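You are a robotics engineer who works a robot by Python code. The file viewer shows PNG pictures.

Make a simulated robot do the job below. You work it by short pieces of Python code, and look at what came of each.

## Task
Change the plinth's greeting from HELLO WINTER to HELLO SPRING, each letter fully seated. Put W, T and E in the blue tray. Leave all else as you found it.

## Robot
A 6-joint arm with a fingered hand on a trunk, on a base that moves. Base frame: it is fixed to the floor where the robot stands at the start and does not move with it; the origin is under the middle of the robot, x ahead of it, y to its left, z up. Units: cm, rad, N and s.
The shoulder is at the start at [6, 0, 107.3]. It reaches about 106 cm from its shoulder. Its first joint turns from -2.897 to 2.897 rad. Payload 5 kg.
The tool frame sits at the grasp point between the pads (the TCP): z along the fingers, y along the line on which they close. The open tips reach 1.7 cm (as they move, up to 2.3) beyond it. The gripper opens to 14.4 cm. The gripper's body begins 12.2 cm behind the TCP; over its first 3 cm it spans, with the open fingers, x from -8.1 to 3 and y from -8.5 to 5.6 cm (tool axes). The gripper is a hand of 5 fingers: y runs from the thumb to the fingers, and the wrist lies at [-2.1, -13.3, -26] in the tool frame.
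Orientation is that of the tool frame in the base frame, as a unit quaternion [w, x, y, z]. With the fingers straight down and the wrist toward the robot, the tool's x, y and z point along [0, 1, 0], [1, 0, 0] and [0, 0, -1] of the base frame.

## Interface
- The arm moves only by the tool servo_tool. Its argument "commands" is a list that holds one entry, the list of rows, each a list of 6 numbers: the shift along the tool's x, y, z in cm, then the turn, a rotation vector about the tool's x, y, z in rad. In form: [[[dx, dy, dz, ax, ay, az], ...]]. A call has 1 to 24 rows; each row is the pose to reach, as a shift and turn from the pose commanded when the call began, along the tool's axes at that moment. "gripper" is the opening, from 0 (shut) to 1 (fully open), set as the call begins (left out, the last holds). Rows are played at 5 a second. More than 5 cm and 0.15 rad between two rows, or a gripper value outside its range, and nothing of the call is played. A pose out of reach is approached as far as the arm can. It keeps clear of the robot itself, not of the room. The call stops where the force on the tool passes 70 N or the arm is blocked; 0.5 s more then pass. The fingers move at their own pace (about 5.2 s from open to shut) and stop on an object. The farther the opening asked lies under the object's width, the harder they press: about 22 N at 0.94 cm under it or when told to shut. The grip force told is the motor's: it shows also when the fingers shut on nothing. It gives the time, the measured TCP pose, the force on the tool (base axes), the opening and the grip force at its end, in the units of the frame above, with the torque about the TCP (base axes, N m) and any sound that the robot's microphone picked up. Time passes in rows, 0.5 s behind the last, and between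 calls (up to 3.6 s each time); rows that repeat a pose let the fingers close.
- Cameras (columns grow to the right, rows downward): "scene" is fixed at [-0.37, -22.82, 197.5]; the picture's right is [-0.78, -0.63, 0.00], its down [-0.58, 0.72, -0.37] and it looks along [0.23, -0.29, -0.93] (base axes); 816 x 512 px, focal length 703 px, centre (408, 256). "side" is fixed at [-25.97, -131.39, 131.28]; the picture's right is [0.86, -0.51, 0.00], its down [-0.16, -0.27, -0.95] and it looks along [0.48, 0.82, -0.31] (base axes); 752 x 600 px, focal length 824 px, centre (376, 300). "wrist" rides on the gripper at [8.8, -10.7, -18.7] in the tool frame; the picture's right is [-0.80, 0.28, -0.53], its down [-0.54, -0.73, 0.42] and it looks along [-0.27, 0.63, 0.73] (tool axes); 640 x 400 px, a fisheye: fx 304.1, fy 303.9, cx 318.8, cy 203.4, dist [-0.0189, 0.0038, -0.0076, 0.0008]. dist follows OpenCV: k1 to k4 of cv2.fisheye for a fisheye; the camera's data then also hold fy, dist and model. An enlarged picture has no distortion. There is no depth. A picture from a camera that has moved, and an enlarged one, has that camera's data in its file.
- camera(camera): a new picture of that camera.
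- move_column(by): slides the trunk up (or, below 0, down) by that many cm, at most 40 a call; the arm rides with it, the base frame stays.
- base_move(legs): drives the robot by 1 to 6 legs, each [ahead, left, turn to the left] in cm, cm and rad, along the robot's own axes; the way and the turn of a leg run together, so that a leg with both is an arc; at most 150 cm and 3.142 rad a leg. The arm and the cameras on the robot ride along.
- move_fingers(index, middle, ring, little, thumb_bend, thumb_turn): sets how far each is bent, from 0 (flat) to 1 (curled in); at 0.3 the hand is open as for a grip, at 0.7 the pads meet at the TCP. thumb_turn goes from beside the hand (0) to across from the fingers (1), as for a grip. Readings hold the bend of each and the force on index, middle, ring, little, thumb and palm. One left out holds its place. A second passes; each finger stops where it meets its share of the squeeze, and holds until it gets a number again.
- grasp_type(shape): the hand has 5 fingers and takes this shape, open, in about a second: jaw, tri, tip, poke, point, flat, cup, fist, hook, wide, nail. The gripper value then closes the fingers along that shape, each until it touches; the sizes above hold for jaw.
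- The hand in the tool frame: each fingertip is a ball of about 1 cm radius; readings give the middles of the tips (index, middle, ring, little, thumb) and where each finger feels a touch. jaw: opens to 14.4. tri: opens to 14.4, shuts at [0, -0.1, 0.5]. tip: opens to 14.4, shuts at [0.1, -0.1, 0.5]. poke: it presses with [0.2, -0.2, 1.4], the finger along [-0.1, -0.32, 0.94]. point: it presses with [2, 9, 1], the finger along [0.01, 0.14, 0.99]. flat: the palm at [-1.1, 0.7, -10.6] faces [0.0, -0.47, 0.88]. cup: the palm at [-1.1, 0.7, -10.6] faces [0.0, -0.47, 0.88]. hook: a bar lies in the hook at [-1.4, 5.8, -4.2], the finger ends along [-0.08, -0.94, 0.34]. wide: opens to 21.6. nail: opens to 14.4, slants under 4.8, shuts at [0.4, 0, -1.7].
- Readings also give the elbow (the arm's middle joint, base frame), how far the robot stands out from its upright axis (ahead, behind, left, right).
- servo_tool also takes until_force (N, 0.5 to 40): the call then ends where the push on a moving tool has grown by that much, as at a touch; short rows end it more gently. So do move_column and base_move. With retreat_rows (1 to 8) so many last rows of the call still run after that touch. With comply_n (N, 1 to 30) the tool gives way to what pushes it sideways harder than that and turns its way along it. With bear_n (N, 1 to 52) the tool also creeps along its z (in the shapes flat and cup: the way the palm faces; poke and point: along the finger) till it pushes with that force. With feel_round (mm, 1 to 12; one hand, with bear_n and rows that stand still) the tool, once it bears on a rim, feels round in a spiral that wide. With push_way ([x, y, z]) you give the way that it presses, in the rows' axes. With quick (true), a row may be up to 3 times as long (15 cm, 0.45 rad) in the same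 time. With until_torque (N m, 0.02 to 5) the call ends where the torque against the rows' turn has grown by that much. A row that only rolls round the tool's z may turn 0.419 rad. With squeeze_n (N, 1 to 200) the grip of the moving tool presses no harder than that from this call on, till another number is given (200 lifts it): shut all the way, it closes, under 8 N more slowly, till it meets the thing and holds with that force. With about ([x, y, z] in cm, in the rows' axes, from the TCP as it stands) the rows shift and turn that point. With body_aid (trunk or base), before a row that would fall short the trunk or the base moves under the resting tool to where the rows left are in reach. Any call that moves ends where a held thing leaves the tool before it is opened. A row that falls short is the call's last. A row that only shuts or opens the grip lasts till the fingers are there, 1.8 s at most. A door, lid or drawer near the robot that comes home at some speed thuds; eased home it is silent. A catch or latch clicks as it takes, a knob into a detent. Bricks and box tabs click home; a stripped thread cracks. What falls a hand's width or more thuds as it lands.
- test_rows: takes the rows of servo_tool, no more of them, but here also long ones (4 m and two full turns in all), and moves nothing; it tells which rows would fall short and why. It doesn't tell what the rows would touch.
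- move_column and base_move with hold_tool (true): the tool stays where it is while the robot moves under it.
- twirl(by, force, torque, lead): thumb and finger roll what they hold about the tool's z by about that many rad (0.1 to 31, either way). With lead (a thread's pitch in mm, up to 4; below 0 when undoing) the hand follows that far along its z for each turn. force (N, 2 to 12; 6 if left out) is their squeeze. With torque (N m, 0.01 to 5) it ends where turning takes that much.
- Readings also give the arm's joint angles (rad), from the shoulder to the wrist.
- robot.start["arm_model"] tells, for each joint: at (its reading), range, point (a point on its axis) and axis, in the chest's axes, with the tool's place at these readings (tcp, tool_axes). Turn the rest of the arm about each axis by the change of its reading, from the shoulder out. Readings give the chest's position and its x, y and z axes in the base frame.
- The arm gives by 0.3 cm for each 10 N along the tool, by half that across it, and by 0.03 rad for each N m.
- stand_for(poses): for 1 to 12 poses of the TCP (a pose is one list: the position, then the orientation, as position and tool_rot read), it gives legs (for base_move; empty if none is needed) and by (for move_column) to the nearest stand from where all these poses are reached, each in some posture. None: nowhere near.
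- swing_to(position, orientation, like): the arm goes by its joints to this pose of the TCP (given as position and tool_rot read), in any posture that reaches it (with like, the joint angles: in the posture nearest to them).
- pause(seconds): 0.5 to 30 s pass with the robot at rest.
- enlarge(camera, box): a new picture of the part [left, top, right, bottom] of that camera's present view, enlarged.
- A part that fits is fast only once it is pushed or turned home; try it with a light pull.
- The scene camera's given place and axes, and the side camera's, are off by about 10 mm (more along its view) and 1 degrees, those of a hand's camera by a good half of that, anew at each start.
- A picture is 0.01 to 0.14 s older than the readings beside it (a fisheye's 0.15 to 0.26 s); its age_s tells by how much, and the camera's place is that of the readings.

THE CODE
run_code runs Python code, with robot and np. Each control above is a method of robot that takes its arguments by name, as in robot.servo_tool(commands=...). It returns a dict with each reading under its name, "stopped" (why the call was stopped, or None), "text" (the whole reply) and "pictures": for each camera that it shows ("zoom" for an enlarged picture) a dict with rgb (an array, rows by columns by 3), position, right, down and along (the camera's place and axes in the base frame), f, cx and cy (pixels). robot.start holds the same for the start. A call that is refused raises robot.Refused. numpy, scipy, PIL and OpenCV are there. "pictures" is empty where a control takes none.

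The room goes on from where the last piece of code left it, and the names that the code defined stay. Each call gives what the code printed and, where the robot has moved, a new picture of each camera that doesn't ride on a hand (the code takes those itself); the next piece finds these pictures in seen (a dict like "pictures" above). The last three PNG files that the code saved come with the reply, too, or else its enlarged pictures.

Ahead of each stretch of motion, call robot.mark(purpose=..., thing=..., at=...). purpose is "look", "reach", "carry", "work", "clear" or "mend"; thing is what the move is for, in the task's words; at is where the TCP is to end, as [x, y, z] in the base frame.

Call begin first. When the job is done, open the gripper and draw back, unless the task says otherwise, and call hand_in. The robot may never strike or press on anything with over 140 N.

Request:
begin()

```text
The code runs in /workdir/runs/start0.
t: 0.0
position: [0.31, -46.29, 103.8]
tool_rot: [0.0, 0.707, 0.707, 0.0]
wrist_force: [0.0, 0.1, 0.5]
torque: [0.02, 0.01, 0.01]
grip_width: 14.36
grip_force: 0.0
shape: jaw
bend: [0.3, 0.3, 0.3, 0.3, 0.3, 0.97]
finger forces: [0.0, 0.0, 0.1, 0.1, 0.1, 0.1]
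fingertips: [[0.88, 8.15, 0.58], [-1.58, 8.27, 0.62], [-3.88, 8.23, 0.02], [-6.1, 8.02, -2.59], [-0.02, -8.31, 0.28]]
joint angles: [1.944, 0.237, 0.0, 1.693, 0.033, 1.805, -2.642]
elbow: [1.74, -11.31, 140.84]
trunk travel left (down, up): [-48.2, 10.8]
robot x, y, heading: [-0.05, -0.39, 0.001]
stands out: [31.9, 31.9, 31.9, 55.2]
chest position: [0.05, 0.02, 107.22]
chest axes: [[1.0, 0.0, 0.0008], [0.0, 1.0, 0.0009], [-0.0008, -0.0009, 1.0]]
at 0 s; pictures: scene, side
```

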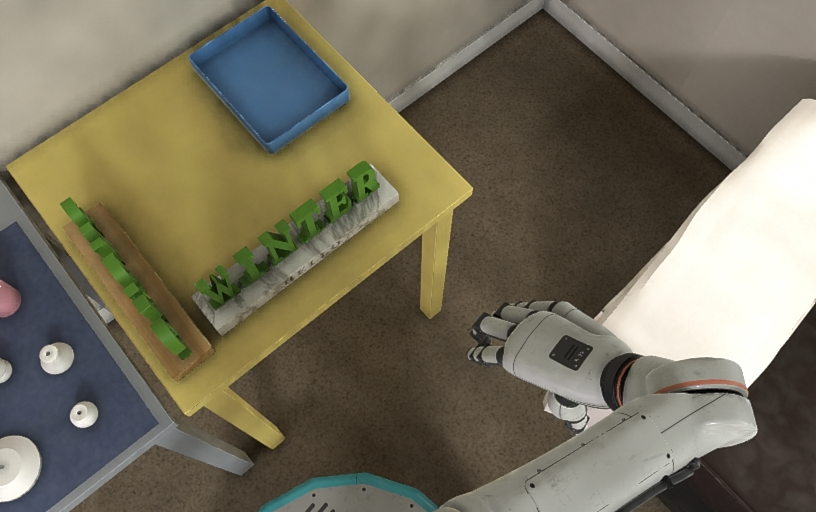

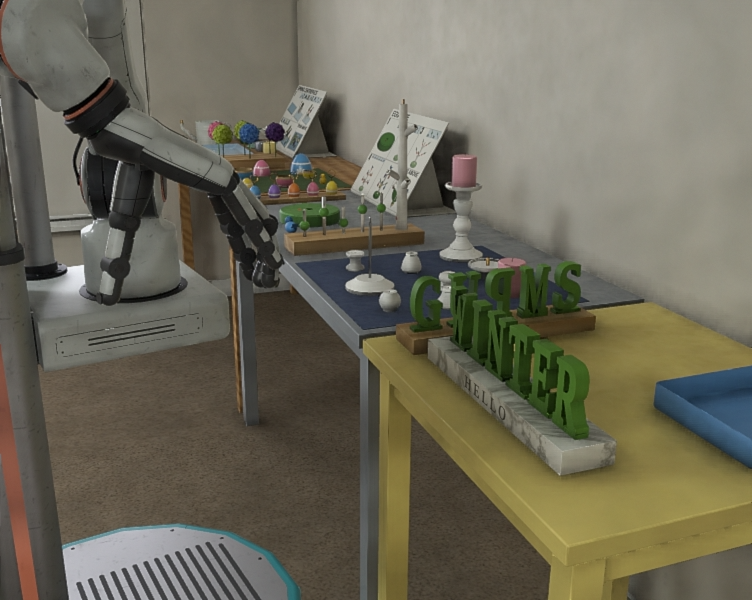

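```python
print(robot.start.keys())
print(robot.start['arm_model'])
for k,v in robot.start['pictures'].items():
    print(k,{a:b for a,b in v.items() if a!='rgb'})
z1=robot.enlarge(camera='scene',box=[170,140,420,350])
z2=robot.enlarge(camera='scene',box=[40,180,240,390])
z3=robot.enlarge(camera='side',box=[380,240,640,490])
for z in (z1,z2,z3):
    p=z['pictures']['zoom'];print(p['rgb'].shape,{a:b for a,b in p.items() if a!='rgb'})
```

```text
dict_keys(['stopped', 'text', 't', 'position', 'tool_rot', 'wrist_force', 'torque', 'grip_width', 'grip_force', 'shape', 'bend', 'finger forces', 'fingertips', 'joint angles', 'elbow', 'trunk travel left (down, up)', 'robot x, y, heading', 'stands out', 'chest position', 'chest axes', 'pictures', 'arm_model'])
{'at': [1.94377, 0.23719, 0.0, 1.69384, 0.03229, 1.80432, -2.64208], 'range': [[-2.86234, 2.86234], [-1.46608, 2.05949], [0.0, 0.0], [0.03491, 2.56563], [-2.86234, 2.86234], [-2.86234, 2.86234], [-3.00197, 3.00197]], 'point': [[6.07, 0.08, -17.14], [6.08, 0.1, 0.02], [5.18, -2.21, 10.34], [1.69, -11.15, 33.5], [-3.29, -23.88, 32.55], [-12.81, -48.2, 22.74], [-8.6, -48.21, 17.15]], 'axis': [[-0.0008, -0.0009, -1.0], [0.9312, -0.3645, -0.0004], [0.0, 0.0, 0.0], [0.9312, -0.3645, -0.0004], [-0.3414, -0.8718, -0.3514], [0.6316, -0.7606, -0.1499], [0.601, -0.001, -0.7993]], 'slides': [False, False, False, False, False, False, False], 'tcp': [0.5, -46.1, -3.29], 'tool_axes': [[0.0006, 1.0, -0.0008], [1.0, -0.0006, -0.001], [-0.001, -0.0008, -1.0]]}
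scene {'position': array([ -0.37, -22.82, 197.5 ]), 'right': array([-0.7797, -0.6261,  0.    ]), 'down': array([-0.5812,  0.7238, -0.3718]), 'along': array([ 0.2328, -0.2899, -0.9283]), 'f': 703.4, 'cx': 408.0, 'cy': 256.0, 'age_s': 0.051}
wrist {'position': array([-10.46, -37.55, 122.59]), 'right': array([ 0.2826, -0.7965,  0.5344]), 'down': array([-0.7255, -0.542 , -0.4241]), 'along': array([ 0.6275, -0.2679, -0.7311]), 'f': 304.1, 'cx': 318.8, 'cy': 203.4, 'fy': 303.9, 'dist': array([-0.0189,  0.0038, -0.0076,  0.0008]), 'model': 'fisheye', 'age_s': 0.182}
side {'position': array([ -25.97, -131.39,  131.28]), 'right': array([ 0.8623, -0.5064,  0.    ]), 'down': array([-0.1561, -0.2658, -0.9513]), 'along': array([ 0.4818,  0.8203, -0.3082]), 'f': 824.2, 'cx': 376.0, 'cy': 300.0, 'age_s': 0.049}
(512, 816, 3) {'position': array([ -0.37, -22.82, 197.5 ]), 'right': array([-0.7797, -0.6261,  0.    ]), 'down': array([-0.5812,  0.7238, -0.3718]), 'along': array([ 0.2328, -0.2899, -0.9283]), 'f': 1714.8, 'cx': 683.5, 'cy': 282.8, 'age_s': 0.051}
(512, 816, 3) {'position': array([ -0.37, -22.82, 197.5 ]), 'right': array([-0.7797, -0.6261,  0.    ]), 'down': array([-0.5812,  0.7238, -0.3718]), 'along': array([ 0.2328, -0.2899, -0.9283]), 'f': 1714.8, 'cx': 994.7, 'cy': 185.3, 'age_s': 0.051}
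(600, 752, 3) {'position': array([ -25.97, -131.39,  131.28]), 'right': array([ 0.8623, -0.5064,  0.    ]), 'down': array([-0.1561, -0.2658, -0.9513]), 'along': array([ 0.4818,  0.8203, -0.3082]), 'f': 1978.2, 'cx': 54.4, 'cy': 144.0, 'age_s': 0.049}
at 0 s; pictures: 002_zoom.png, 003_zoom.png, 004_zoom.png
```

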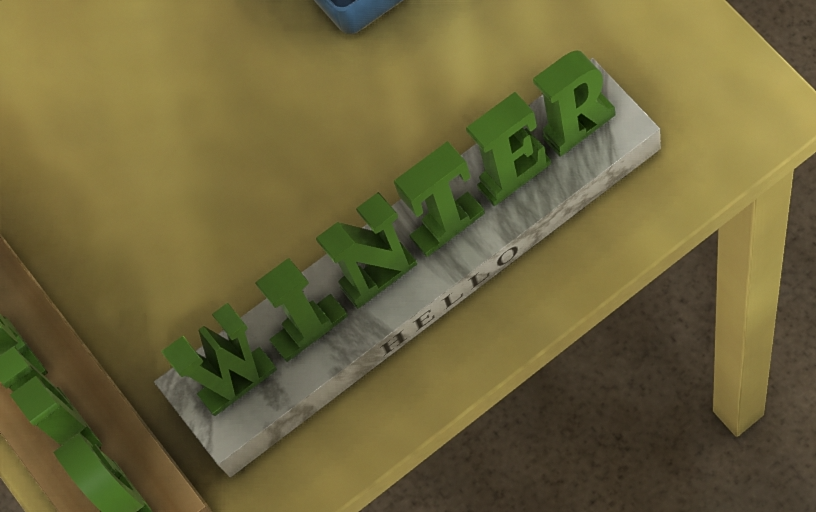

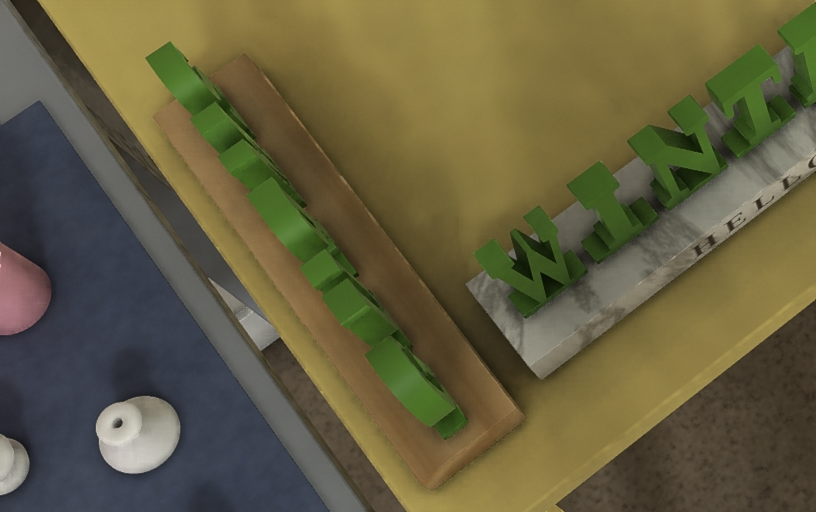

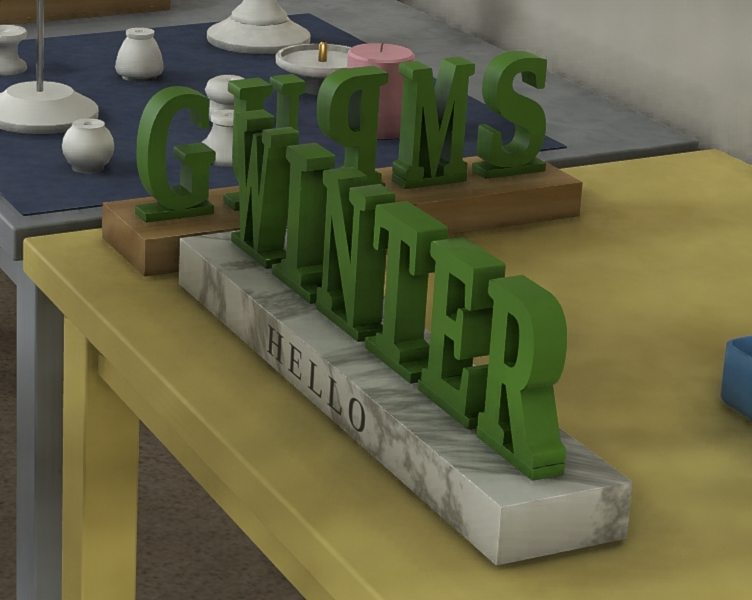

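```python
Z={}
def zoom(name,cam,box):
    r=robot.enlarge(camera=cam,box=box)
    Z[name]=r['pictures']['zoom'];return Z[name]
Z['s1']=z1['pictures']['zoom'];Z['s2']=z2['pictures']['zoom'];Z['d1']=z3['pictures']['zoom']
zoom('d2','side',[390,250,520,354])
zoom('d3','side',[480,245,610,349])
zoom('d4','side',[495,340,670,480])
```

```text
at 0 s; pictures: 005_zoom.png, 006_zoom.png, 007_zoom.png
```

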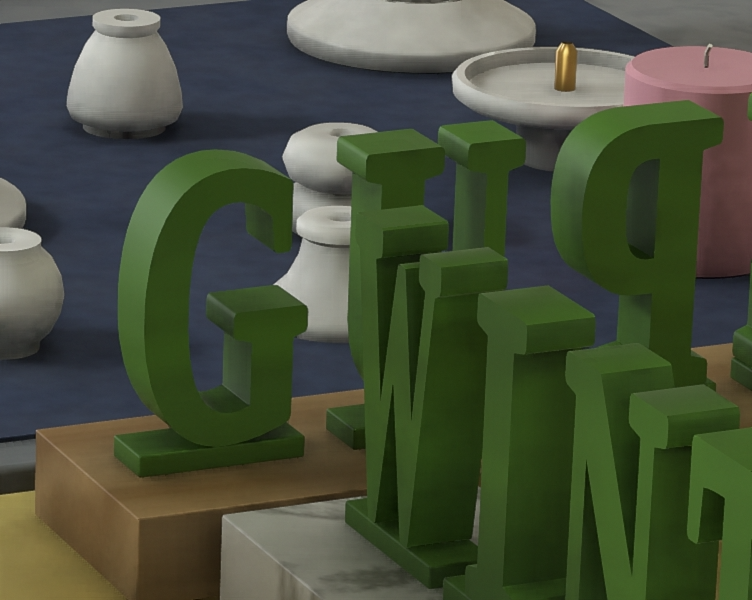

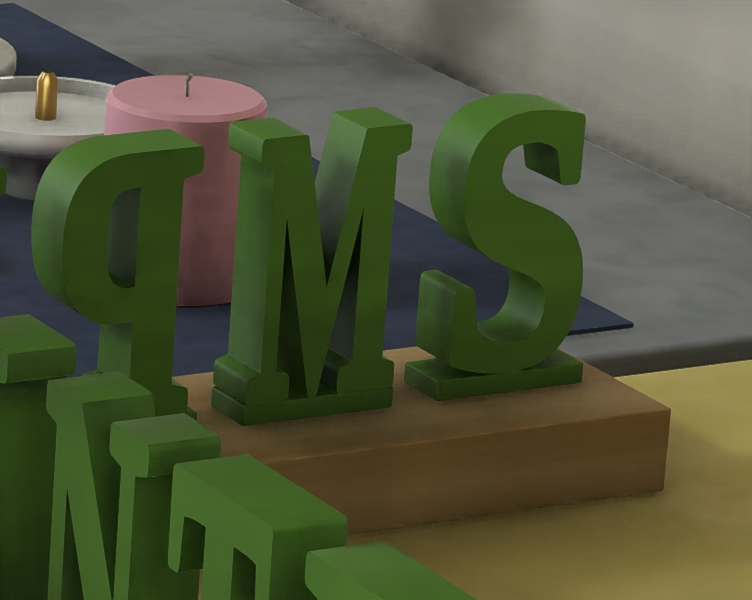

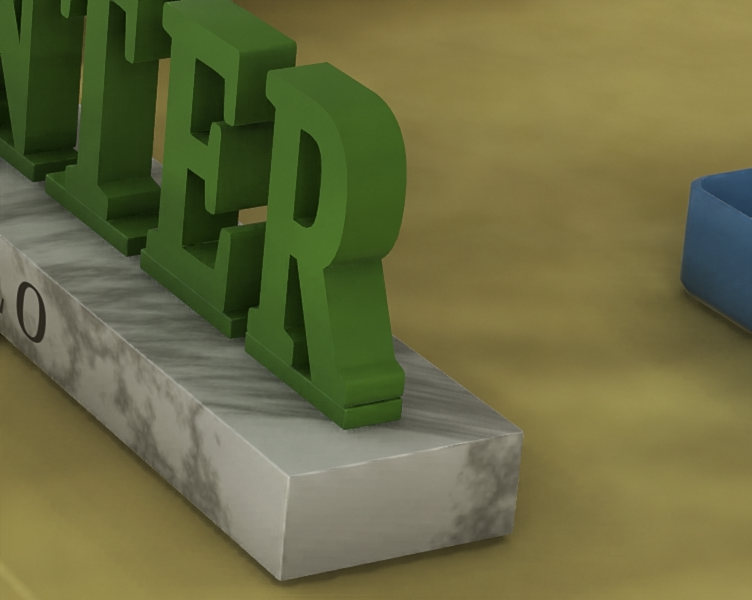

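```python
import cv2
from PIL import Image
from scipy.spatial.transform import Rotation as Rot
P0=robot.start['pictures']
def ray(p,u,v):
    if p.get('model')=='fisheye':
        K=np.array([[p['f'],0,p['cx']],[0,p['fy'],p['cy']],[0,0,1]])
        x,y=cv2.fisheye.undistortPoints(np.array([[[u,v]]],float),K,np.array(p['dist']))[0,0]
    else:
        x=(u-p['cx'])/p['f'];y=(v-p['cy'])/p['f']
    d=p['along']+x*p['right']+y*p['down'];return np.array(p['position'],float),d/np.linalg.norm(d)
def tri(*obs):
    A=np.zeros((3,3));b=np.zeros(3);rs=[ray(*o) for o in obs]
    for o,d in rs:
        M=np.eye(3)-np.outer(d,d);A+=M;b+=M@o
    X=np.linalg.solve(A,b)
    return X.round(2),[round(float(np.linalg.norm(np.cross(X-o,d))),2) for o,d in rs]
def onz(p,u,v,z):
    o,d=ray(p,u,v);return (o+d*(z-o[2])/d[2]).round(2)
S,D=P0['scene'],P0['side']
print('pl FR top',tri((Z['s1'],660,129),(Z['d1'],500,502)))
print('pl BR top',tri((Z['s1'],596,58),(Z['d1'],631,483)))
print('pl FL top',tri((Z['s1'],219,462),(Z['d1'],180,238)))
print('pl FR bot',tri((Z['s1'],660,149),(Z['d1'],498,565)))
print('pl FL bot',tri((Z['s1'],229,477),(Z['d1'],179,283)))
print('tb FR',tri((S,472,190),(D,567,546)))
print('tb FL',tri((S,187,413),(D,364,340)))
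print('tb BL',tri((S,6,166),(D,648,302)))
print('rack near right top',tri((Z['s2'],522,415),(Z['d1'],146,239)))
print('rack near left top',tri((Z['s2'],427,486),(Z['d1'],103,203)))
print('rack far right top',tri((Z['s2'],244,54),(Z['d1'],582,181)))
print('R top FL',tri((Z['s1'],549,96),(Z['d4'],268,72)))
print('tray',tri((S,271,143),(D,657,381)))
Image.fromarray(P0['wrist']['rgb']).save('w0.png')
zoom('s3','scene',[180,240,316,340]);
zoom('s4','scene',[280,150,416,250]);
for k in ('s3','s4'): Image.fromarray(Z[k]['rgb']).save(k+'.png')
```

```text
pl FR top (array([ 37.29, -66.83,  84.13]), [0.23, 0.23])
pl BR top (array([ 44.77, -68.45,  83.97]), [0.13, 0.13])
pl FL top (array([ 44.53, -28.05,  84.19]), [0.0, 0.0])
pl FR bot (array([ 37.41, -66.88,  80.6 ]), [0.25, 0.25])
pl FL bot (array([ 44.59, -27.89,  80.84]), [0.05, 0.05])
tb FR (array([ 28.39, -77.54,  80.15]), [0.38, 0.38])
tb FL (array([ 39.93, -14.95,  80.63]), [0.08, 0.08])
tb BL (array([ 98.5 , -25.84,  81.21]), [0.46, 0.46])
rack near right top (array([ 43.16, -25.35,  83.37]), [0.37, 0.37])
rack near left top (array([ 44.51, -17.83,  83.46]), [0.24, 0.24])
rack far right top (array([ 77.88, -31.8 ,  83.58]), [0.07, 0.07])
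R top FL (array([ 41.77, -60.51,  92.91]), [0.06, 0.06])
tray (array([ 61.65, -59.7 ,  84.93]), [0.07, 0.07])
at 0 s; pictures: w0.png, s3.png, s4.png
```

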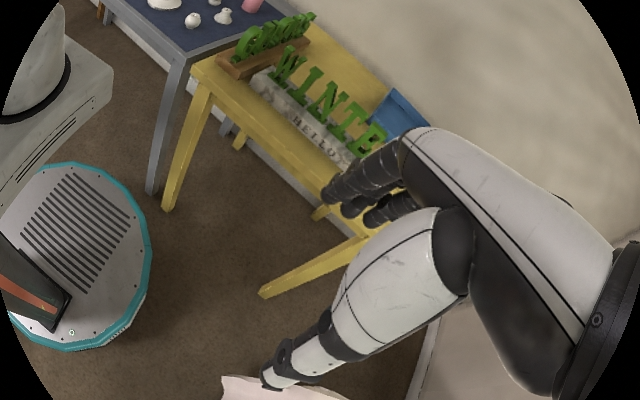

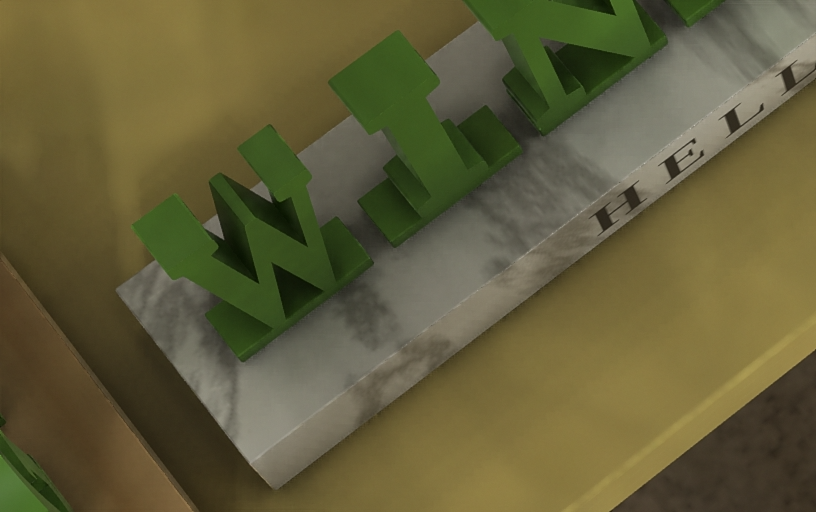

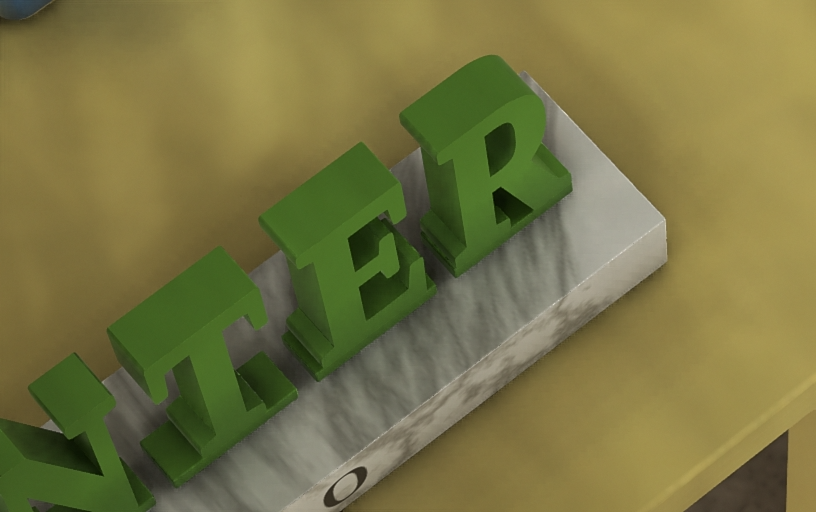

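```python
zoom('w1','wrist',[180,0,330,110]);
zoom('w2','wrist',[270,70,420,180]);
zoom('s5','scene',[170,0,410,160]);
for k in ('w1','w2'): print({a:b for a,b in Z[k].items() if a!='rgb'})
print([onz(S,*q,85) for q in [(191,56),(268,6),(349,88),(270,143)]])
```

```text
{'position': array([-10.46, -37.55, 122.59]), 'right': array([ 0.2826, -0.7965,  0.5344]), 'down': array([-0.7255, -0.542 , -0.4241]), 'along': array([ 0.6275, -0.2679, -0.7311]), 'f': 985.9, 'cx': 596.2, 'cy': 913.8, 'age_s': 0.182}
{'position': array([-10.46, -37.55, 122.59]), 'right': array([ 0.2826, -0.7965,  0.5344]), 'down': array([-0.7255, -0.542 , -0.4241]), 'along': array([ 0.6275, -0.2679, -0.7311]), 'f': 1168.4, 'cx': 203.4, 'cy': 652.9, 'age_s': 0.182}
[array([ 86.97, -64.2 ,  85.  ]), array([ 83.64, -82.53,  85.  ]), array([ 58.19, -77.8 ,  85.  ]), array([ 61.69, -59.52,  85.  ])]
at 0 s; pictures: 010_zoom.png, 011_zoom.png, 012_zoom.png
```

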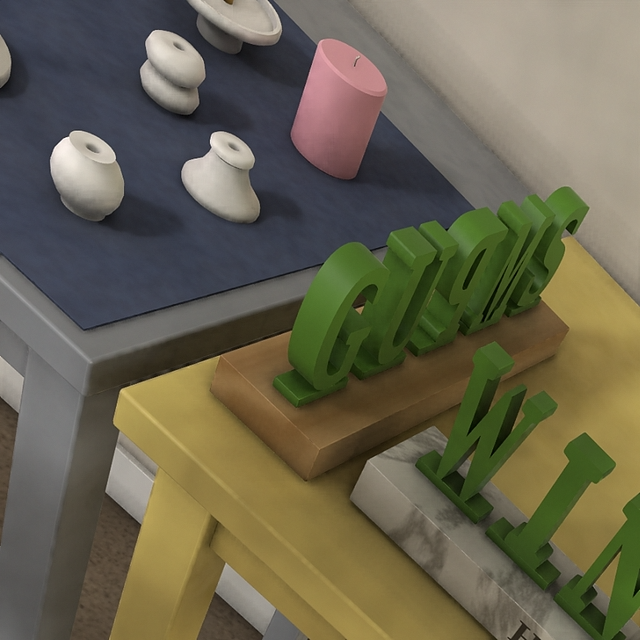

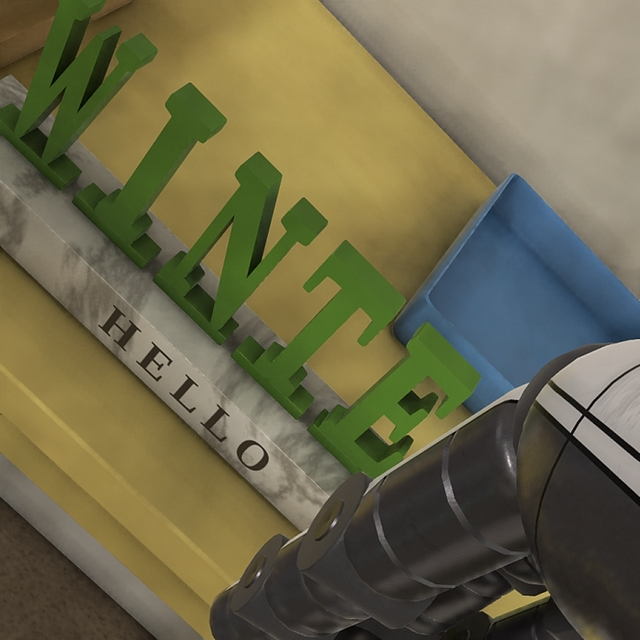

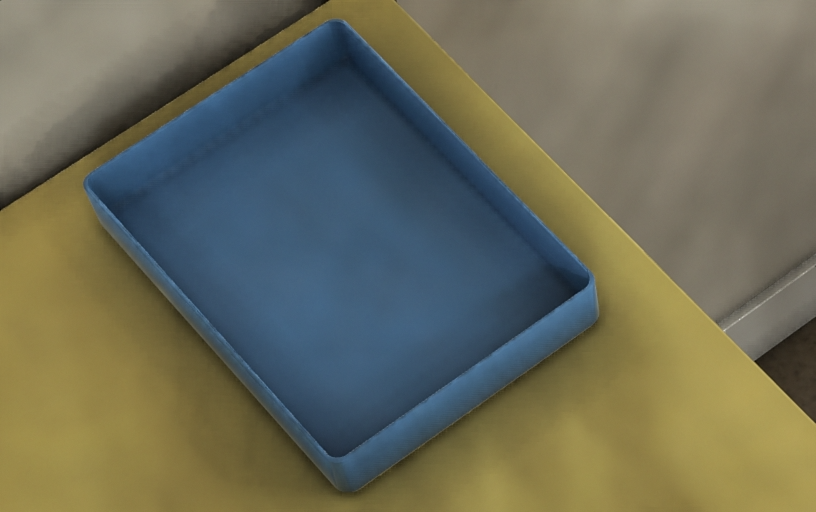

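```python
from scipy.optimize import least_squares
def q2R(q): return Rot.from_quat([q[1],q[2],q[3],q[0]]).as_matrix()
def R2q(R):
    q=Rot.from_matrix(R).as_quat();return [q[3],q[0],q[1],q[2]]
for k in Z: Z[k]['cam']={'s':'scene','d':'side','w':'wrist'}[k[0]]
par0=dict(ox=44.6,oy=-48.2,oz=84,yaw=-0.184,L=39.4,W=7.7,H=3.4,p=5.9,fl=5.0,ft=2.0,fh=0.6,fo=0,LH=9.3,iw=2.6,
          rx=61.2,ry=-24.8,ryaw=-0.184,rL=35.3,rW=7.7,rH=3,rp=6.6,rfo=0)
for c in ('scene','side','wrist'):
    for i in range(6): par0[c+str(i)]=0.
def corr(p,P):
    c=p['cam'];C=np.stack([p['right'],p['down'],p['along']],1)
    U,_,Vt=np.linalg.svd(C);C=U@Vt
    d=np.array([P[c+str(i)] for i in range(6)])
    q=dict(p);q['position']=np.array(p['position'])+C@d[:3]
    C2=C@Rot.from_rotvec(d[3:]).as_matrix()
    q['right'],q['down'],q['along']=C2.T
    return q
def proj(p,X):
    d=np.asarray(X,float)-p['position'];z=d@p['along']
    x=d@p['right']/z;y=d@p['down']/z
    if p.get('model')=='fisheye':
        r=np.hypot(x,y);t=np.arctan(r);k=p['dist'];s=t*(1+k[0]*t**2+k[1]*t**4+k[2]*t**6+k[3]*t**8)/r
        return np.stack([p['cx']+p['f']*x*s,p['cy']+p['fy']*y*s],-1)
    return np.stack([p['cx']+p['f']*x,p['cy']+p['f']*y],-1)
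def axes(yaw):
    n=np.array([np.cos(yaw),np.sin(yaw),0]);u=np.array([np.sin(yaw),-np.cos(yaw),0]);return u,n
ez=np.array([0,0,1.])
def slot(P,i):
    u,n=axes(P['yaw']);return np.array([P['ox'],P['oy'],P['oz']])+u*(i-3.5)*P['p']+n*P['fo']
def rslot(P,i):
    u,n=axes(P['ryaw']+np.pi/2);return np.array([P['rx'],P['ry'],P['oz']-P['H']+P['rH']])+u*(i-3)*P['rp']+n*P['rfo']
def mp(P,name):
    k,c=name.split(':');sn=-1 if c[1]=='F' else 1;su=-1 if c[2]=='L' else 1;top=c[0]=='t'
    u,n=axes(P['yaw']);ru,rn=axes(P['ryaw']+np.pi/2)
    if k=='pl': return np.array([P['ox'],P['oy'],P['oz']])+u*su*P['L']/2+n*sn*P['W']/2-(0 if top else P['H'])*ez
    if k=='rk': return np.array([P['rx'],P['ry'],P['oz']-P['H']])+ru*su*P['rL']/2+rn*sn*P['rW']/2+(P['rH'] if top else 0)*ez
    if k[0]=='f': return slot(P,int(k[1]))+u*su*P['fl']/2+n*sn*P['ft']/2+(P['fh'] if top else 0)*ez
    if k[0]=='g': return rslot(P,int(k[1]))+ru*su*P['fl']/2+rn*sn*P['ft']/2+(P['fh'] if top else 0)*ez
    if k[0]=='I': return slot(P,int(k[1]))+u*su*P['iw']/2+n*sn*P['ft']/2+P['LH']*ez
OBS={
's3':{'pl:tBL':(116,290),'pl:tFL':(251,462),'pl:bFL':(276,490),'f1:tBL':(205,315),'f1:tFR':(373,259),'f1:tBR':(336,217),'f1:bFL':(243,362),
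 'f2:tBL':(358,201),'f2:tFL':(390,239),'f2:tFR':(521,146),'f2:tBR':(485,105),'f2:bFL':(395,247),'I2:tBL':(329,80),'I2:tBR':(400,30),'I2:tFR':(437,72),'I2:tFL':(362,122)},
's4':{'pl:tFR':(666,218),'pl:tBR':(526,71),'pl:bFR':(667,262),'f6:bFL':(458,277),'f6:bFR':(572,190),'f5:bFL':(319,382),'f5:bFR':(436,294),'f4:bFL':(177,487),'f4:bFR':(298,397)},
's2':{'rk:tFL':(522,415),'rk:tBL':(427,486),'rk:tFR':(244,54),'rk:tBR':(153,117)},
'd4':{'pl:tFR':(289,477),'pl:tBR':(522,432),'pl:bFR':(282,581),'pl:bBR':(513,534),'f6:bFR':(345,429),'f6:bBR':(401,419),'f6:bFL':(245,349),'f5:bFR':(231,337),'f5:bFL':(141,266),'f4:bFR':(128,255),'f4:bFL':(45,190),'f3:bFR':(34,181)},
'd2':{'pl:tFL':(222,515),'rk:tBL':(36,431),'rk:tFL':(139,518),'rk:bBL':(36,514),'g1:tBL':(114,435),'g1:tFL':(140,457),'g1:tFR':(304,437),'g1:bFL':(140,476),'g1:bFR':(304,456),'f1:bFR':(431,588),'f1:tFL':(346,500),'f1:bFL':(346,520),
 'I2:tFL':(479,293),'I2:tBL':(547,286),'I2:tBR':(594,317),'I2:tFR':(526,326)},
'd3':{'rk:tFR':(671,409),'rk:bFR':(664,489),'g5:bFL':(439,400),'g5:bFR':(582,381),'g5:tBL':(405,364),'g4:bFL':(244,425),'g4:bFR':(391,406)},
'w1':{'pl:tFL':(367,460),'pl:tBL':(434,426),'pl:bFL':(350,497),'rk:tBL':(220,355),'rk:tFL':(319,449),'rk:bFL':(307,481),'rk:bBL':(211,390),'rk:tFR':(570,328),'g1:tBL':(274,379),'g1:bFL':(298,407),'I2:tBL':(586,432),'I2:tFL':(564,449)},
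}
def fit(P0_,verbose=True,extra=None):
    keys=list(P0_)
    def res(x,detail=False):
        P=dict(zip(keys,x));r=[];dd=[]
        for im,o in OBS.items():
            c=corr(Z[im],P)
            for nme,uv in o.items():
                e=proj(c,mp(P,nme))-uv;r+=list(e/1.2);dd.append((im,nme,e.round(1)))
        for c,s in (('scene',1),('side',1),('wrist',.55)):
            r+=[P[c+'0']/(.6*s),P[c+'1']/(.6*s),P[c+'2']/(1.0*s)]+[P[c+str(i)]/(.011*s) for i in (3,4,5)]
        if extra: r+=list(extra(P))
        return dd if detail else np.array(r)
    s=least_squares(res,[P0_[k] for k in keys],loss='soft_l1',f_scale=2,x_scale='jac')
    sd=np.sqrt(np.diag(np.linalg.pinv(s.jac.T@s.jac)))
    if verbose:
        print(' '.join(f'{k}={v:.3f}({e:.3f})' for k,v,e in zip(keys,s.x,sd)))
        print([d for d in res(s.x,True) if np.abs(d[2]).max()>2.2])
    return dict(zip(keys,s.x))
P=fit(par0)
for i in range(1,7): print(i,slot(P,i).round(2))
for i in range(1,6): print(i,rslot(P,i).round(2))
```

```text
ox=46.580(0.593) oy=-47.745(0.473) oz=81.817(0.626) yaw=-0.182(0.005) L=40.192(0.347) W=7.916(0.075) H=3.442(0.042) p=6.246(0.054) fl=5.352(0.049) ft=1.951(0.024) fh=0.625(0.022) fo=0.042(0.020) LH=9.223(0.084) iw=2.745(0.044) rx=63.550(0.749) ry=-24.074(0.567) ryaw=-0.177(0.005) rL=36.122(0.325) rW=7.864(0.088) rH=2.712(0.038) rp=7.026(0.064) rfo=0.053(0.039) scene0=-0.538(0.442) scene1=0.835(0.448) scene2=0.487(0.730) scene3=0.007(0.002) scene4=-0.007(0.003) scene5=-0.003(0.004) side0=-0.341(0.505) side1=0.801(0.484) side2=-0.522(0.779) side3=-0.007(0.001) side4=0.009(0.004) side5=-0.004(0.002) wrist0=0.400(0.370) wrist1=-0.131(0.299) wrist2=-0.243(0.445) wrist3=0.006(0.004) wrist4=0.008(0.004) wrist5=-0.006(0.004)
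[('s3', 'f1:tFR', array([-3.3, -1.1])), ('s3', 'f2:tFL', array([1.4, 2.6])), ('s3', 'I2:tFL', array([3.2, 2.4])), ('s2', 'rk:tFL', array([-2.6, -7.4])), ('s2', 'rk:tBL', array([-2.7, -4.8])), ('d4', 'pl:tFR', array([ 0.3, -2.6])), ('d4', 'pl:tBR', array([ 1.2, -2.3])), ('d2', 'I2:tFR', array([ 2.3, -1. ])), ('d3', 'rk:tFR', array([ 1.3, -2.3])), ('w1', 'I2:tFL', array([ 6.5, -6.2]))]
1 [ 49.45 -32.4   81.82]
2 [ 48.32 -38.54  81.82]
3 [ 47.19 -44.68  81.82]
4 [ 46.05 -50.82  81.82]
5 [ 44.92 -56.97  81.82]
6 [ 43.79 -63.11  81.82]
1 [ 49.73 -21.55  81.09]
2 [ 56.64 -22.78  81.09]
3 [ 63.56 -24.02  81.09]
4 [ 70.48 -25.26  81.09]
5 [ 77.39 -26.5   81.09]
at 0 s; pictures: none, as the robot has not moved
```

```python
AM=robot.start['arm_model']
def fk(q,chest=None):
    r=chest or robot.start
    Cp=np.array(r['chest position']);CR=np.array(r['chest axes']).T
    R=np.eye(3);t=np.zeros(3);pts=[]
    for i in range(7):
        p=np.array(AM['point'][i]);a=np.array(AM['axis'][i]);pts.append(Cp+CR@(R@p+t))
        Ri=Rot.from_rotvec(a*(q[i]-AM['at'][i])).as_matrix()
        t=R@(p-Ri@p)+t;R=R@Ri
    return Cp+CR@(R@np.array(AM['tcp'])+t),CR@R@np.array(AM['tool_axes']).T,pts
idx=[0,1,3,4,5,6];rng=np.array(AM['range'])
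def ik(X,R,q0,chest=None):
    def f(x):
        q=np.zeros(7);q[idx]=x;p,Rr,_=fk(q,chest)
        return np.r_[p-X,30*Rot.from_matrix(R.T@Rr).as_rotvec()]
    s=least_squares(f,np.clip(np.array(q0)[idx],rng[idx,0]+1e-4,rng[idx,1]-1e-4),bounds=(rng[idx,0],rng[idx,1]))
    q=np.zeros(7);q[idx]=s.x;return q,np.linalg.norm(s.fun)
def Rdown(yaw,tilt=0,roll=0):
    y=np.array([np.cos(yaw),np.sin(yaw),0]);z=-ez;R=np.stack([np.cross(y,z),y,z],1)
    return R@Rot.from_rotvec([tilt,0,0]).as_matrix()@Rot.from_rotvec([0,roll,0]).as_matrix()
from scipy.spatial.transform import Slerp
def track(ws,q,chest=None,n=8):
    X0,R0,_=fk(q,chest)
    for name,X,R in ws:
        sl=Slerp([0,1],Rot.from_matrix([R0,R]));em=0;w=9
        for s in np.linspace(0,1,n+1)[1:]:
            q,e=ik(X0+(X-X0)*s,sl(s).as_matrix(),q,chest);em=max(em,e);w=min(w,abs(q[5]))
        print(name,q.round(2),'err',round(e,2),round(em,2),'elbow',fk(q,chest)[2][3].round(0),'wr',fk(q,chest)[2][5].round(0))
        X0,R0=X,R
    return q
q0=np.array(robot.start['joint angles']);print(fk(q0)[:2])
yw=P['yaw'];gz=8*ez
ws=[('s1',slot(P,1)+gz,Rdown(yw)),('s1up',slot(P,1)+gz+13*ez,Rdown(yw)),('s6',slot(P,6)+gz,Rdown(yw)),('s6up',slot(P,6)+gz+13*ez,Rdown(yw)),
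('G',rslot(P,1)+gz,Rdown(yw+np.pi/2)),('S',rslot(P,5)+gz,Rdown(yw+np.pi/2)),('Sup',rslot(P,5)+gz+13*ez,Rdown(yw+np.pi/2)),('s1',slot(P,1)+gz,Rdown(yw)),('P',rslot(P,3)+gz,Rdown(yw-np.pi/2)),('s2',slot(P,2)+gz,Rdown(yw)),
('tray',np.array([68,-70,88.]),Rdown(yw)),('trayfar',np.array([80,-72,88.]),Rdown(yw)),('trayside',np.array([72,-72,88.]),Rdown(yw-np.pi/2))]
track(ws,q0)
print(robot.stand_for(poses=[list(map(float,X))+list(map(float,R2q(R))) for _,X,R in ws[1:]])['text'])
```

```text
(array([  0.56094022, -46.10455196, 103.9408076 ]), array([[ 1.24633709e-03,  1.00000007e+00,  5.60473188e-04],
       [ 9.99999935e-01, -1.24446832e-03, -6.23908730e-04],
       [-6.22610209e-04,  5.60769895e-04, -1.00000119e+00]]))
s1 [ 0.82  0.21  0.    2.11  0.82  0.53 -1.58] err 0.0 0.0 elbow [ 14.  -8. 141.] wr [ 36. -32. 116.]
s1up [ 0.82  0.03  0.    1.97  0.39  0.8  -1.23] err 0.0 0.0 elbow [ 10.  -4. 142.] wr [ 36. -32. 129.]
s6 [ 1.2   0.81  0.    1.18  0.42  1.07 -1.68] err 0.0 0.0 elbow [ 16. -26. 129.] wr [ 30. -63. 116.]
s6up [ 1.2   0.72  0.    1.01  0.23  1.32 -1.58] err 0.0 0.0 elbow [ 16. -24. 131.] wr [ 30. -63. 129.]
G [ 0.68  0.5   0.    1.71  0.11  1.58 -2.79] err 0.0 0.0 elbow [ 22. -13. 136.] wr [ 49. -35. 115.]
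S [ 0.52  1.36  0.    0.21 -0.09  2.09 -2.57] err 3.69 3.69 elbow [ 37. -17. 111.] wr [ 72. -38. 115.]
Sup [ 0.52  1.2   0.    0.21 -0.16  2.24 -2.57] err 5.43 5.43 elbow [ 36. -17. 117.] wr [ 70. -37. 127.]
s1 [ 0.82  0.21  0.    2.11  0.82  0.53 -1.58] err 0.0 1.51 elbow [ 14.  -8. 141.] wr [ 36. -32. 116.]
P [ 0.18  0.58  0.    1.59 -1.1   1.31  1.59] err 0.0 0.0 elbow [ 28.  -4. 135.] wr [ 64. -11. 115.]
s2 [ 0.93  0.31  0.    1.98  0.76  0.63 -1.64] err 0.0 0.0 elbow [ 15. -11. 140.] wr [ 35. -38. 116.]
tray [ 0.96  1.39  0.    0.21  0.2   1.13 -1.23] err 6.11 6.11 elbow [ 26. -29. 110.] wr [ 50. -63. 112.]
trayfar [ 0.86  1.42  0.    0.21  0.25  0.89 -1.09] err 12.84 12.84 elbow [ 29. -27. 109.] wr [ 56. -58. 110.]
trayside [ 0.73  1.4   0.    0.2  -0.94  1.21  0.85] err 8.74 11.12 elbow [ 33. -24. 109.] wr [ 63. -51. 112.]
legs: [[0.0, -30.0, 0.0], [0.0, 0.0, -0.262]]
by: 10.0
at 0 s; pictures: scene, side
```

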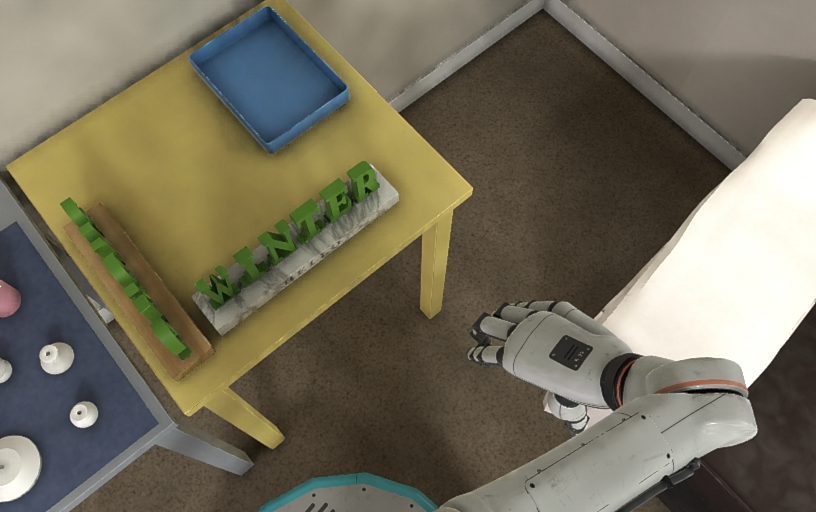

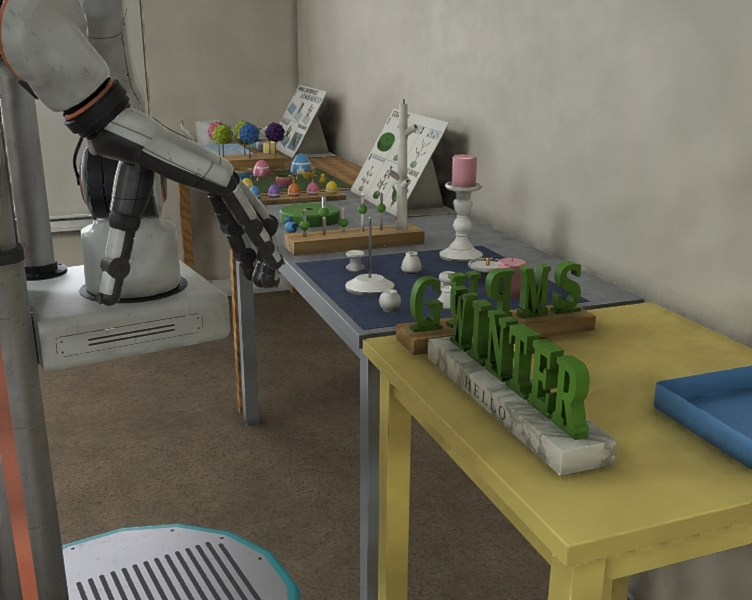

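```python
S['cam']='scene';D['cam']='side'
Sc=corr(S,P);Dc=corr(D,P)
u,n=axes(P['yaw']);O=np.array([P['ox'],P['oy'],P['oz']])
def loc(X): return np.array([(X-O)@u,(X-O)@n,X[2]-O[2]]).round(2)
print('tray corner',tri((corr(Z['s5'],P),336,460),(corr(Z['d4'],P),695,183)))
for q in [(82,183),(340,16),(597,278),(336,463)]:
    X=onz(corr(Z['s5'],P),*q,82.7);print(X,loc(X))
for a,b in [((472,190),(567,546)),((187,413),(364,340))]:
    X=tri((Sc,*a),(Dc,*b))[0];print('table',X,loc(X))
print('legs',onz(Sc,277,447,0),onz(Sc,430,318,0))
for z in (30,45,60): print('bed',onz(Sc,543,402,z),onz(Sc,806,99,z))
print('base edge',onz(Sc,350,473,20))
print('candle',tri((Sc,2,297),(Dc,512,262)),'holder',onz(Dc,462,255,78.4))
def tp(a,b,z): return O+a*u+b*n+z*ez
for bx,by,dz in [(7,-10,0),(7,-10,-8),(6,-16,-8)]:
    ch={'chest position':[bx,by,107.2+dz],'chest axes':np.eye(3)}
    print('---',bx,by,dz)
    ws2=ws[:10]+[('tray1',tp(12,28,6),Rdown(yw,-0.52)),('tray3',tp(24,28,6),Rdown(yw,-0.52))]
    track(ws2,q0,ch)
print(Rdown(yw,-0.52))
```

```text
tray corner (array([ 64.55, -59.09,  82.21]), [0.08, 0.08])
[ 90.32 -63.57  82.7 ] [ 7.63 45.89  0.88]
[ 86.85 -83.17  82.7 ] [27.53 46.03  0.88]
[ 60.8  -78.27  82.7 ] [27.44 19.52  0.88]
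[ 64.22 -58.84  82.7 ] [ 7.71 19.36  0.88]
table [ 29.94 -77.58  77.92] [ 32.36 -10.95  -3.9 ]
table [ 41.63 -14.07  78.1 ] [-32.22 -10.98  -3.72]
legs [ 43.51 -17.84   0.  ] [ 33.86 -72.74   0.  ]
bed [ -4.9  -65.55  30.  ] [ -13.66 -181.67   30.  ]
bed [ -4.49 -61.64  45.  ] [ -12.46 -167.31   45.  ]
bed [ -4.08 -57.72  60.  ] [ -11.26 -152.95   60.  ]
base edge [ 21.19 -24.89  20.  ]
candle (array([77.86, -8.96, 85.72]), [0.96, 0.96]) holder [90.43 22.83 78.4 ]
--- 7 -10 0
s1 [ 0.77 -0.09  0.    2.47  0.94  0.46 -1.63] err 0.0 0.0 elbow [ 14. -10. 143.] wr [ 36. -32. 116.]
s1up [ 0.77 -0.31  0.    2.31  0.37  0.78 -1.16] err 0.0 0.0 elbow [  8.  -5. 142.] wr [ 36. -32. 129.]
s6 [ 1.26  0.49  0.    1.71  0.59  0.93 -1.88] err 0.0 0.0 elbow [ 19. -29. 137.] wr [ 30. -63. 116.]
s6up [ 1.26  0.35  0.    1.57  0.36  1.17 -1.71] err 0.0 0.0 elbow [ 18. -25. 139.] wr [ 30. -63. 129.]
G [ 0.61  0.23  0.    2.11  0.24  1.4  -2.75] err 0.0 0.0 elbow [ 23. -17. 141.] wr [ 49. -35. 115.]
S [ 0.44  0.93  0.    0.98  0.09  1.74 -2.51] err 0.0 0.0 elbow [ 41. -23. 125.] wr [ 77. -40. 115.]
Sup [ 0.44  0.87  0.    0.77 -0.06  2.05 -2.51] err 0.0 0.0 elbow [ 40. -22. 127.] wr [ 77. -40. 128.]
s1 [ 0.77 -0.09  0.    2.47  0.94  0.46 -1.63] err 0.0 0.0 elbow [ 14. -10. 143.] wr [ 36. -32. 116.]
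P [ 0.01  0.38  0.    1.89 -1.09  1.32  1.78] err 0.0 0.0 elbow [ 30. -10. 139.] wr [ 64. -11. 115.]
s2 [ 0.92  0.01  0.    2.36  0.9   0.56 -1.76] err 0.0 0.0 elbow [ 16. -13. 143.] wr [ 35. -38. 116.]
tray1 [ 0.99  0.85  0.    1.44  1.52  0.86 -2.43] err 0.0 0.0 elbow [ 29. -34. 128.] wr [ 47. -62. 104.]
tray3 [ 1.11  1.12  0.    0.93  1.18  0.97 -2.12] err 0.0 0.0 elbow [ 28. -40. 119.] wr [ 45. -74. 104.]
--- 7 -10 -8
s1 [ 0.77 -0.25  0.    2.38  0.52  0.64 -1.26] err 0.0 0.0 elbow [ 10.  -6. 134.] wr [ 36. -32. 116.]
s1up [ 0.77 -0.37  0.    2.15  0.19  1.   -1.07] err 0.0 0.0 elbow [  7.  -4. 134.] wr [ 36. -32. 129.]
s6 [ 1.26  0.39  0.    1.64  0.44  1.07 -1.76] err 0.0 0.0 elbow [ 18. -26. 130.] wr [ 30. -63. 116.]
s6up [ 1.26  0.31  0.    1.43  0.24  1.35 -1.64] err 0.0 0.0 elbow [ 18. -24. 132.] wr [ 30. -63. 129.]
G [ 0.61  0.1   0.    2.04  0.12  1.61 -2.71] err 0.0 0.0 elbow [ 19. -14. 134.] wr [ 49. -35. 115.]
S [ 0.44  0.88  0.    0.88  0.    1.91 -2.51] err 0.0 0.0 elbow [ 40. -23. 119.] wr [ 77. -40. 115.]
Sup [ 0.44  0.96  0.    0.42 -0.25  2.4  -2.57] err 0.0 0.0 elbow [ 41. -23. 116.] wr [ 77. -40. 128.]
s1 [ 0.77 -0.25  0.    2.38  0.52  0.64 -1.26] err 0.0 0.0 elbow [ 10.  -6. 134.] wr [ 36. -32. 116.]
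P [ 0.01  0.27  0.    1.82 -1.1   1.49  1.59] err 0.0 0.0 elbow [ 26. -10. 132.] wr [ 64. -11. 115.]
s2 [ 0.92 -0.13  0.    2.28  0.57  0.73 -1.46] err 0.0 0.0 elbow [ 13.  -9. 135.] wr [ 35. -38. 116.]
tray1 [ 0.99  0.72  0.    1.44  1.38  0.85 -2.23] err 0.0 0.0 elbow [ 28. -32. 123.] wr [ 47. -62. 104.]
tray3 [ 1.11  1.01  0.    0.92  1.08  1.   -1.98] err 0.0 0.0 elbow [ 27. -39. 115.] wr [ 45. -74. 104.]
--- 6 -16 -8
s1 [ 0.6  -0.34  0.    2.46  0.41  0.56 -0.98] err 0.0 0.0 elbow [  5. -11. 134.] wr [ 36. -32. 116.]
s1up [ 0.6  -0.46  0.    2.22  0.09  0.94 -0.83] err 0.0 0.0 elbow [  2.  -9. 133.] wr [ 36. -32. 129.]
s6 [ 1.2   0.25  0.    1.83  0.5   0.98 -1.74] err 0.0 0.0 elbow [ 17. -28. 133.] wr [ 30. -63. 116.]
s6up [ 1.2   0.16  0.    1.62  0.27  1.27 -1.59] err 0.0 0.0 elbow [ 15. -25. 134.] wr [ 30. -63. 129.]
G [ 0.47  0.05  0.    2.11  0.21  1.51 -2.59] err 0.0 0.0 elbow [ 17. -18. 134.] wr [ 49. -35. 115.]
S [ 0.36  0.82  0.    0.98  0.08  1.8  -2.41] err 0.0 0.0 elbow [ 39. -26. 121.] wr [ 77. -40. 115.]
Sup [ 0.36  0.84  0.    0.63 -0.12  2.19 -2.42] err 0.0 0.0 elbow [ 39. -26. 120.] wr [ 77. -40. 128.]
s1 [ 0.6  -0.34  0.    2.46  0.41  0.56 -0.98] err 0.0 0.0 elbow [  5. -11. 134.] wr [ 36. -32. 116.]
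P [-0.1   0.31  0.    1.78 -1.1   1.58  1.63] err 0.0 0.0 elbow [ 26. -14. 132.] wr [ 64. -11. 115.]
s2 [ 0.78 -0.25  0.    2.38  0.53  0.65 -1.27] err 0.0 0.0 elbow [  9. -12. 134.] wr [ 35. -38. 116.]
tray1 [ 0.92  0.61  0.    1.62  1.54  0.79 -2.34] err 0.0 0.0 elbow [ 26. -35. 126.] wr [ 47. -62. 104.]
tray3 [ 1.05  0.84  0.    1.22  1.24  0.91 -2.12] err 0.0 0.0 elbow [ 26. -41. 120.] wr [ 45. -74. 104.]
[[ 0.18139917  0.85342167  0.48863667]
 [ 0.98340955 -0.15742168 -0.09013365]
 [ 0.          0.49688014 -0.86781918]]
at 0 s; pictures: none, as the robot has not moved
```

```python
LOG=[]
def show(r,keys=('t','stopped','position','tool_rot','wrist_force','torque','grip_width','grip_force','finger forces','fingertips')):
    global last
    last=r;LOG.append(r)
    print(' | '.join(f'{k}: {r.get(k)}' for k in keys))
robot.mark(purpose='reach',thing='letter W',at=[7.3,-56.3,103.8])
r=robot.base_move(legs=[[7,-10,0]]);print(r['text'])
r=robot.grasp_type(shape='tri');print(r['text']);last=r
```

```text
t: 1.6
position: [7.56, -56.2, 103.8]
tool_rot: [0.0, 0.707, 0.707, 0.001]
wrist_force: [-0.4, 0.0, -0.6]
torque: [-0.01, -0.01, 0.0]
grip_width: 14.39
grip_force: 0.0
shape: jaw
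bend: [0.3, 0.3, 0.3, 0.3, 0.3, 0.97]
finger forces: [0.1, 0.1, 0.0, 0.0, 0.1, 0.0]
fingertips: [[0.88, 8.15, 0.58], [-1.58, 8.27, 0.62], [-3.88, 8.23, 0.02], [-6.1, 8.02, -2.59], [-0.02, -8.31, 0.28]]
joint angles: [1.944, 0.239, 0.0, 1.691, 0.031, 1.808, -2.642]
elbow: [8.62, -21.1, 140.82]
trunk travel left (down, up): [-48.2, 10.8]
robot x, y, heading: [6.91, -10.09, 0.001]
stands out: [31.9, 31.9, 31.9, 55.3]
chest position: [7.14, -10.02, 107.35]
chest axes: [[1.0, 0.0012, 0.0008], [-0.0012, 1.0, 0.0011], [-0.0008, -0.0011, 1.0]]
t: 2.5
position: [7.55, -56.2, 103.85]
tool_rot: [0.001, 0.707, 0.707, 0.001]
wrist_force: [-0.7, -0.1, 0.6]
torque: [0.02, 0.0, -0.01]
grip_width: 14.24
grip_force: 0.0
shape: tri
bend: [0.31, 0.3, 0.94, 0.93, 0.31, 0.97]
finger forces: [0.0, 0.0, 0.0, 0.1, 0.1, 0.0]
fingertips: [[1.24, 8.09, 0.48], [-1.3, 8.25, 0.63], [-3.61, -1.08, -7.63], [-5.21, -1.31, -7.99], [-0.02, -8.31, 0.28]]
joint angles: [1.944, 0.237, 0.0, 1.691, 0.031, 1.806, -2.642]
elbow: [8.62, -21.1, 140.82]
trunk travel left (down, up): [-48.2, 10.8]
robot x, y, heading: [6.92, -10.1, 0.001]
stands out: [31.9, 31.9, 31.9, 55.2]
chest position: [7.14, -10.01, 107.36]
chest axes: [[1.0, 0.0011, 0.0008], [-0.0011, 1.0, 0.0009], [-0.0008, -0.0009, 1.0]]
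at 2 s; pictures: scene, side
```

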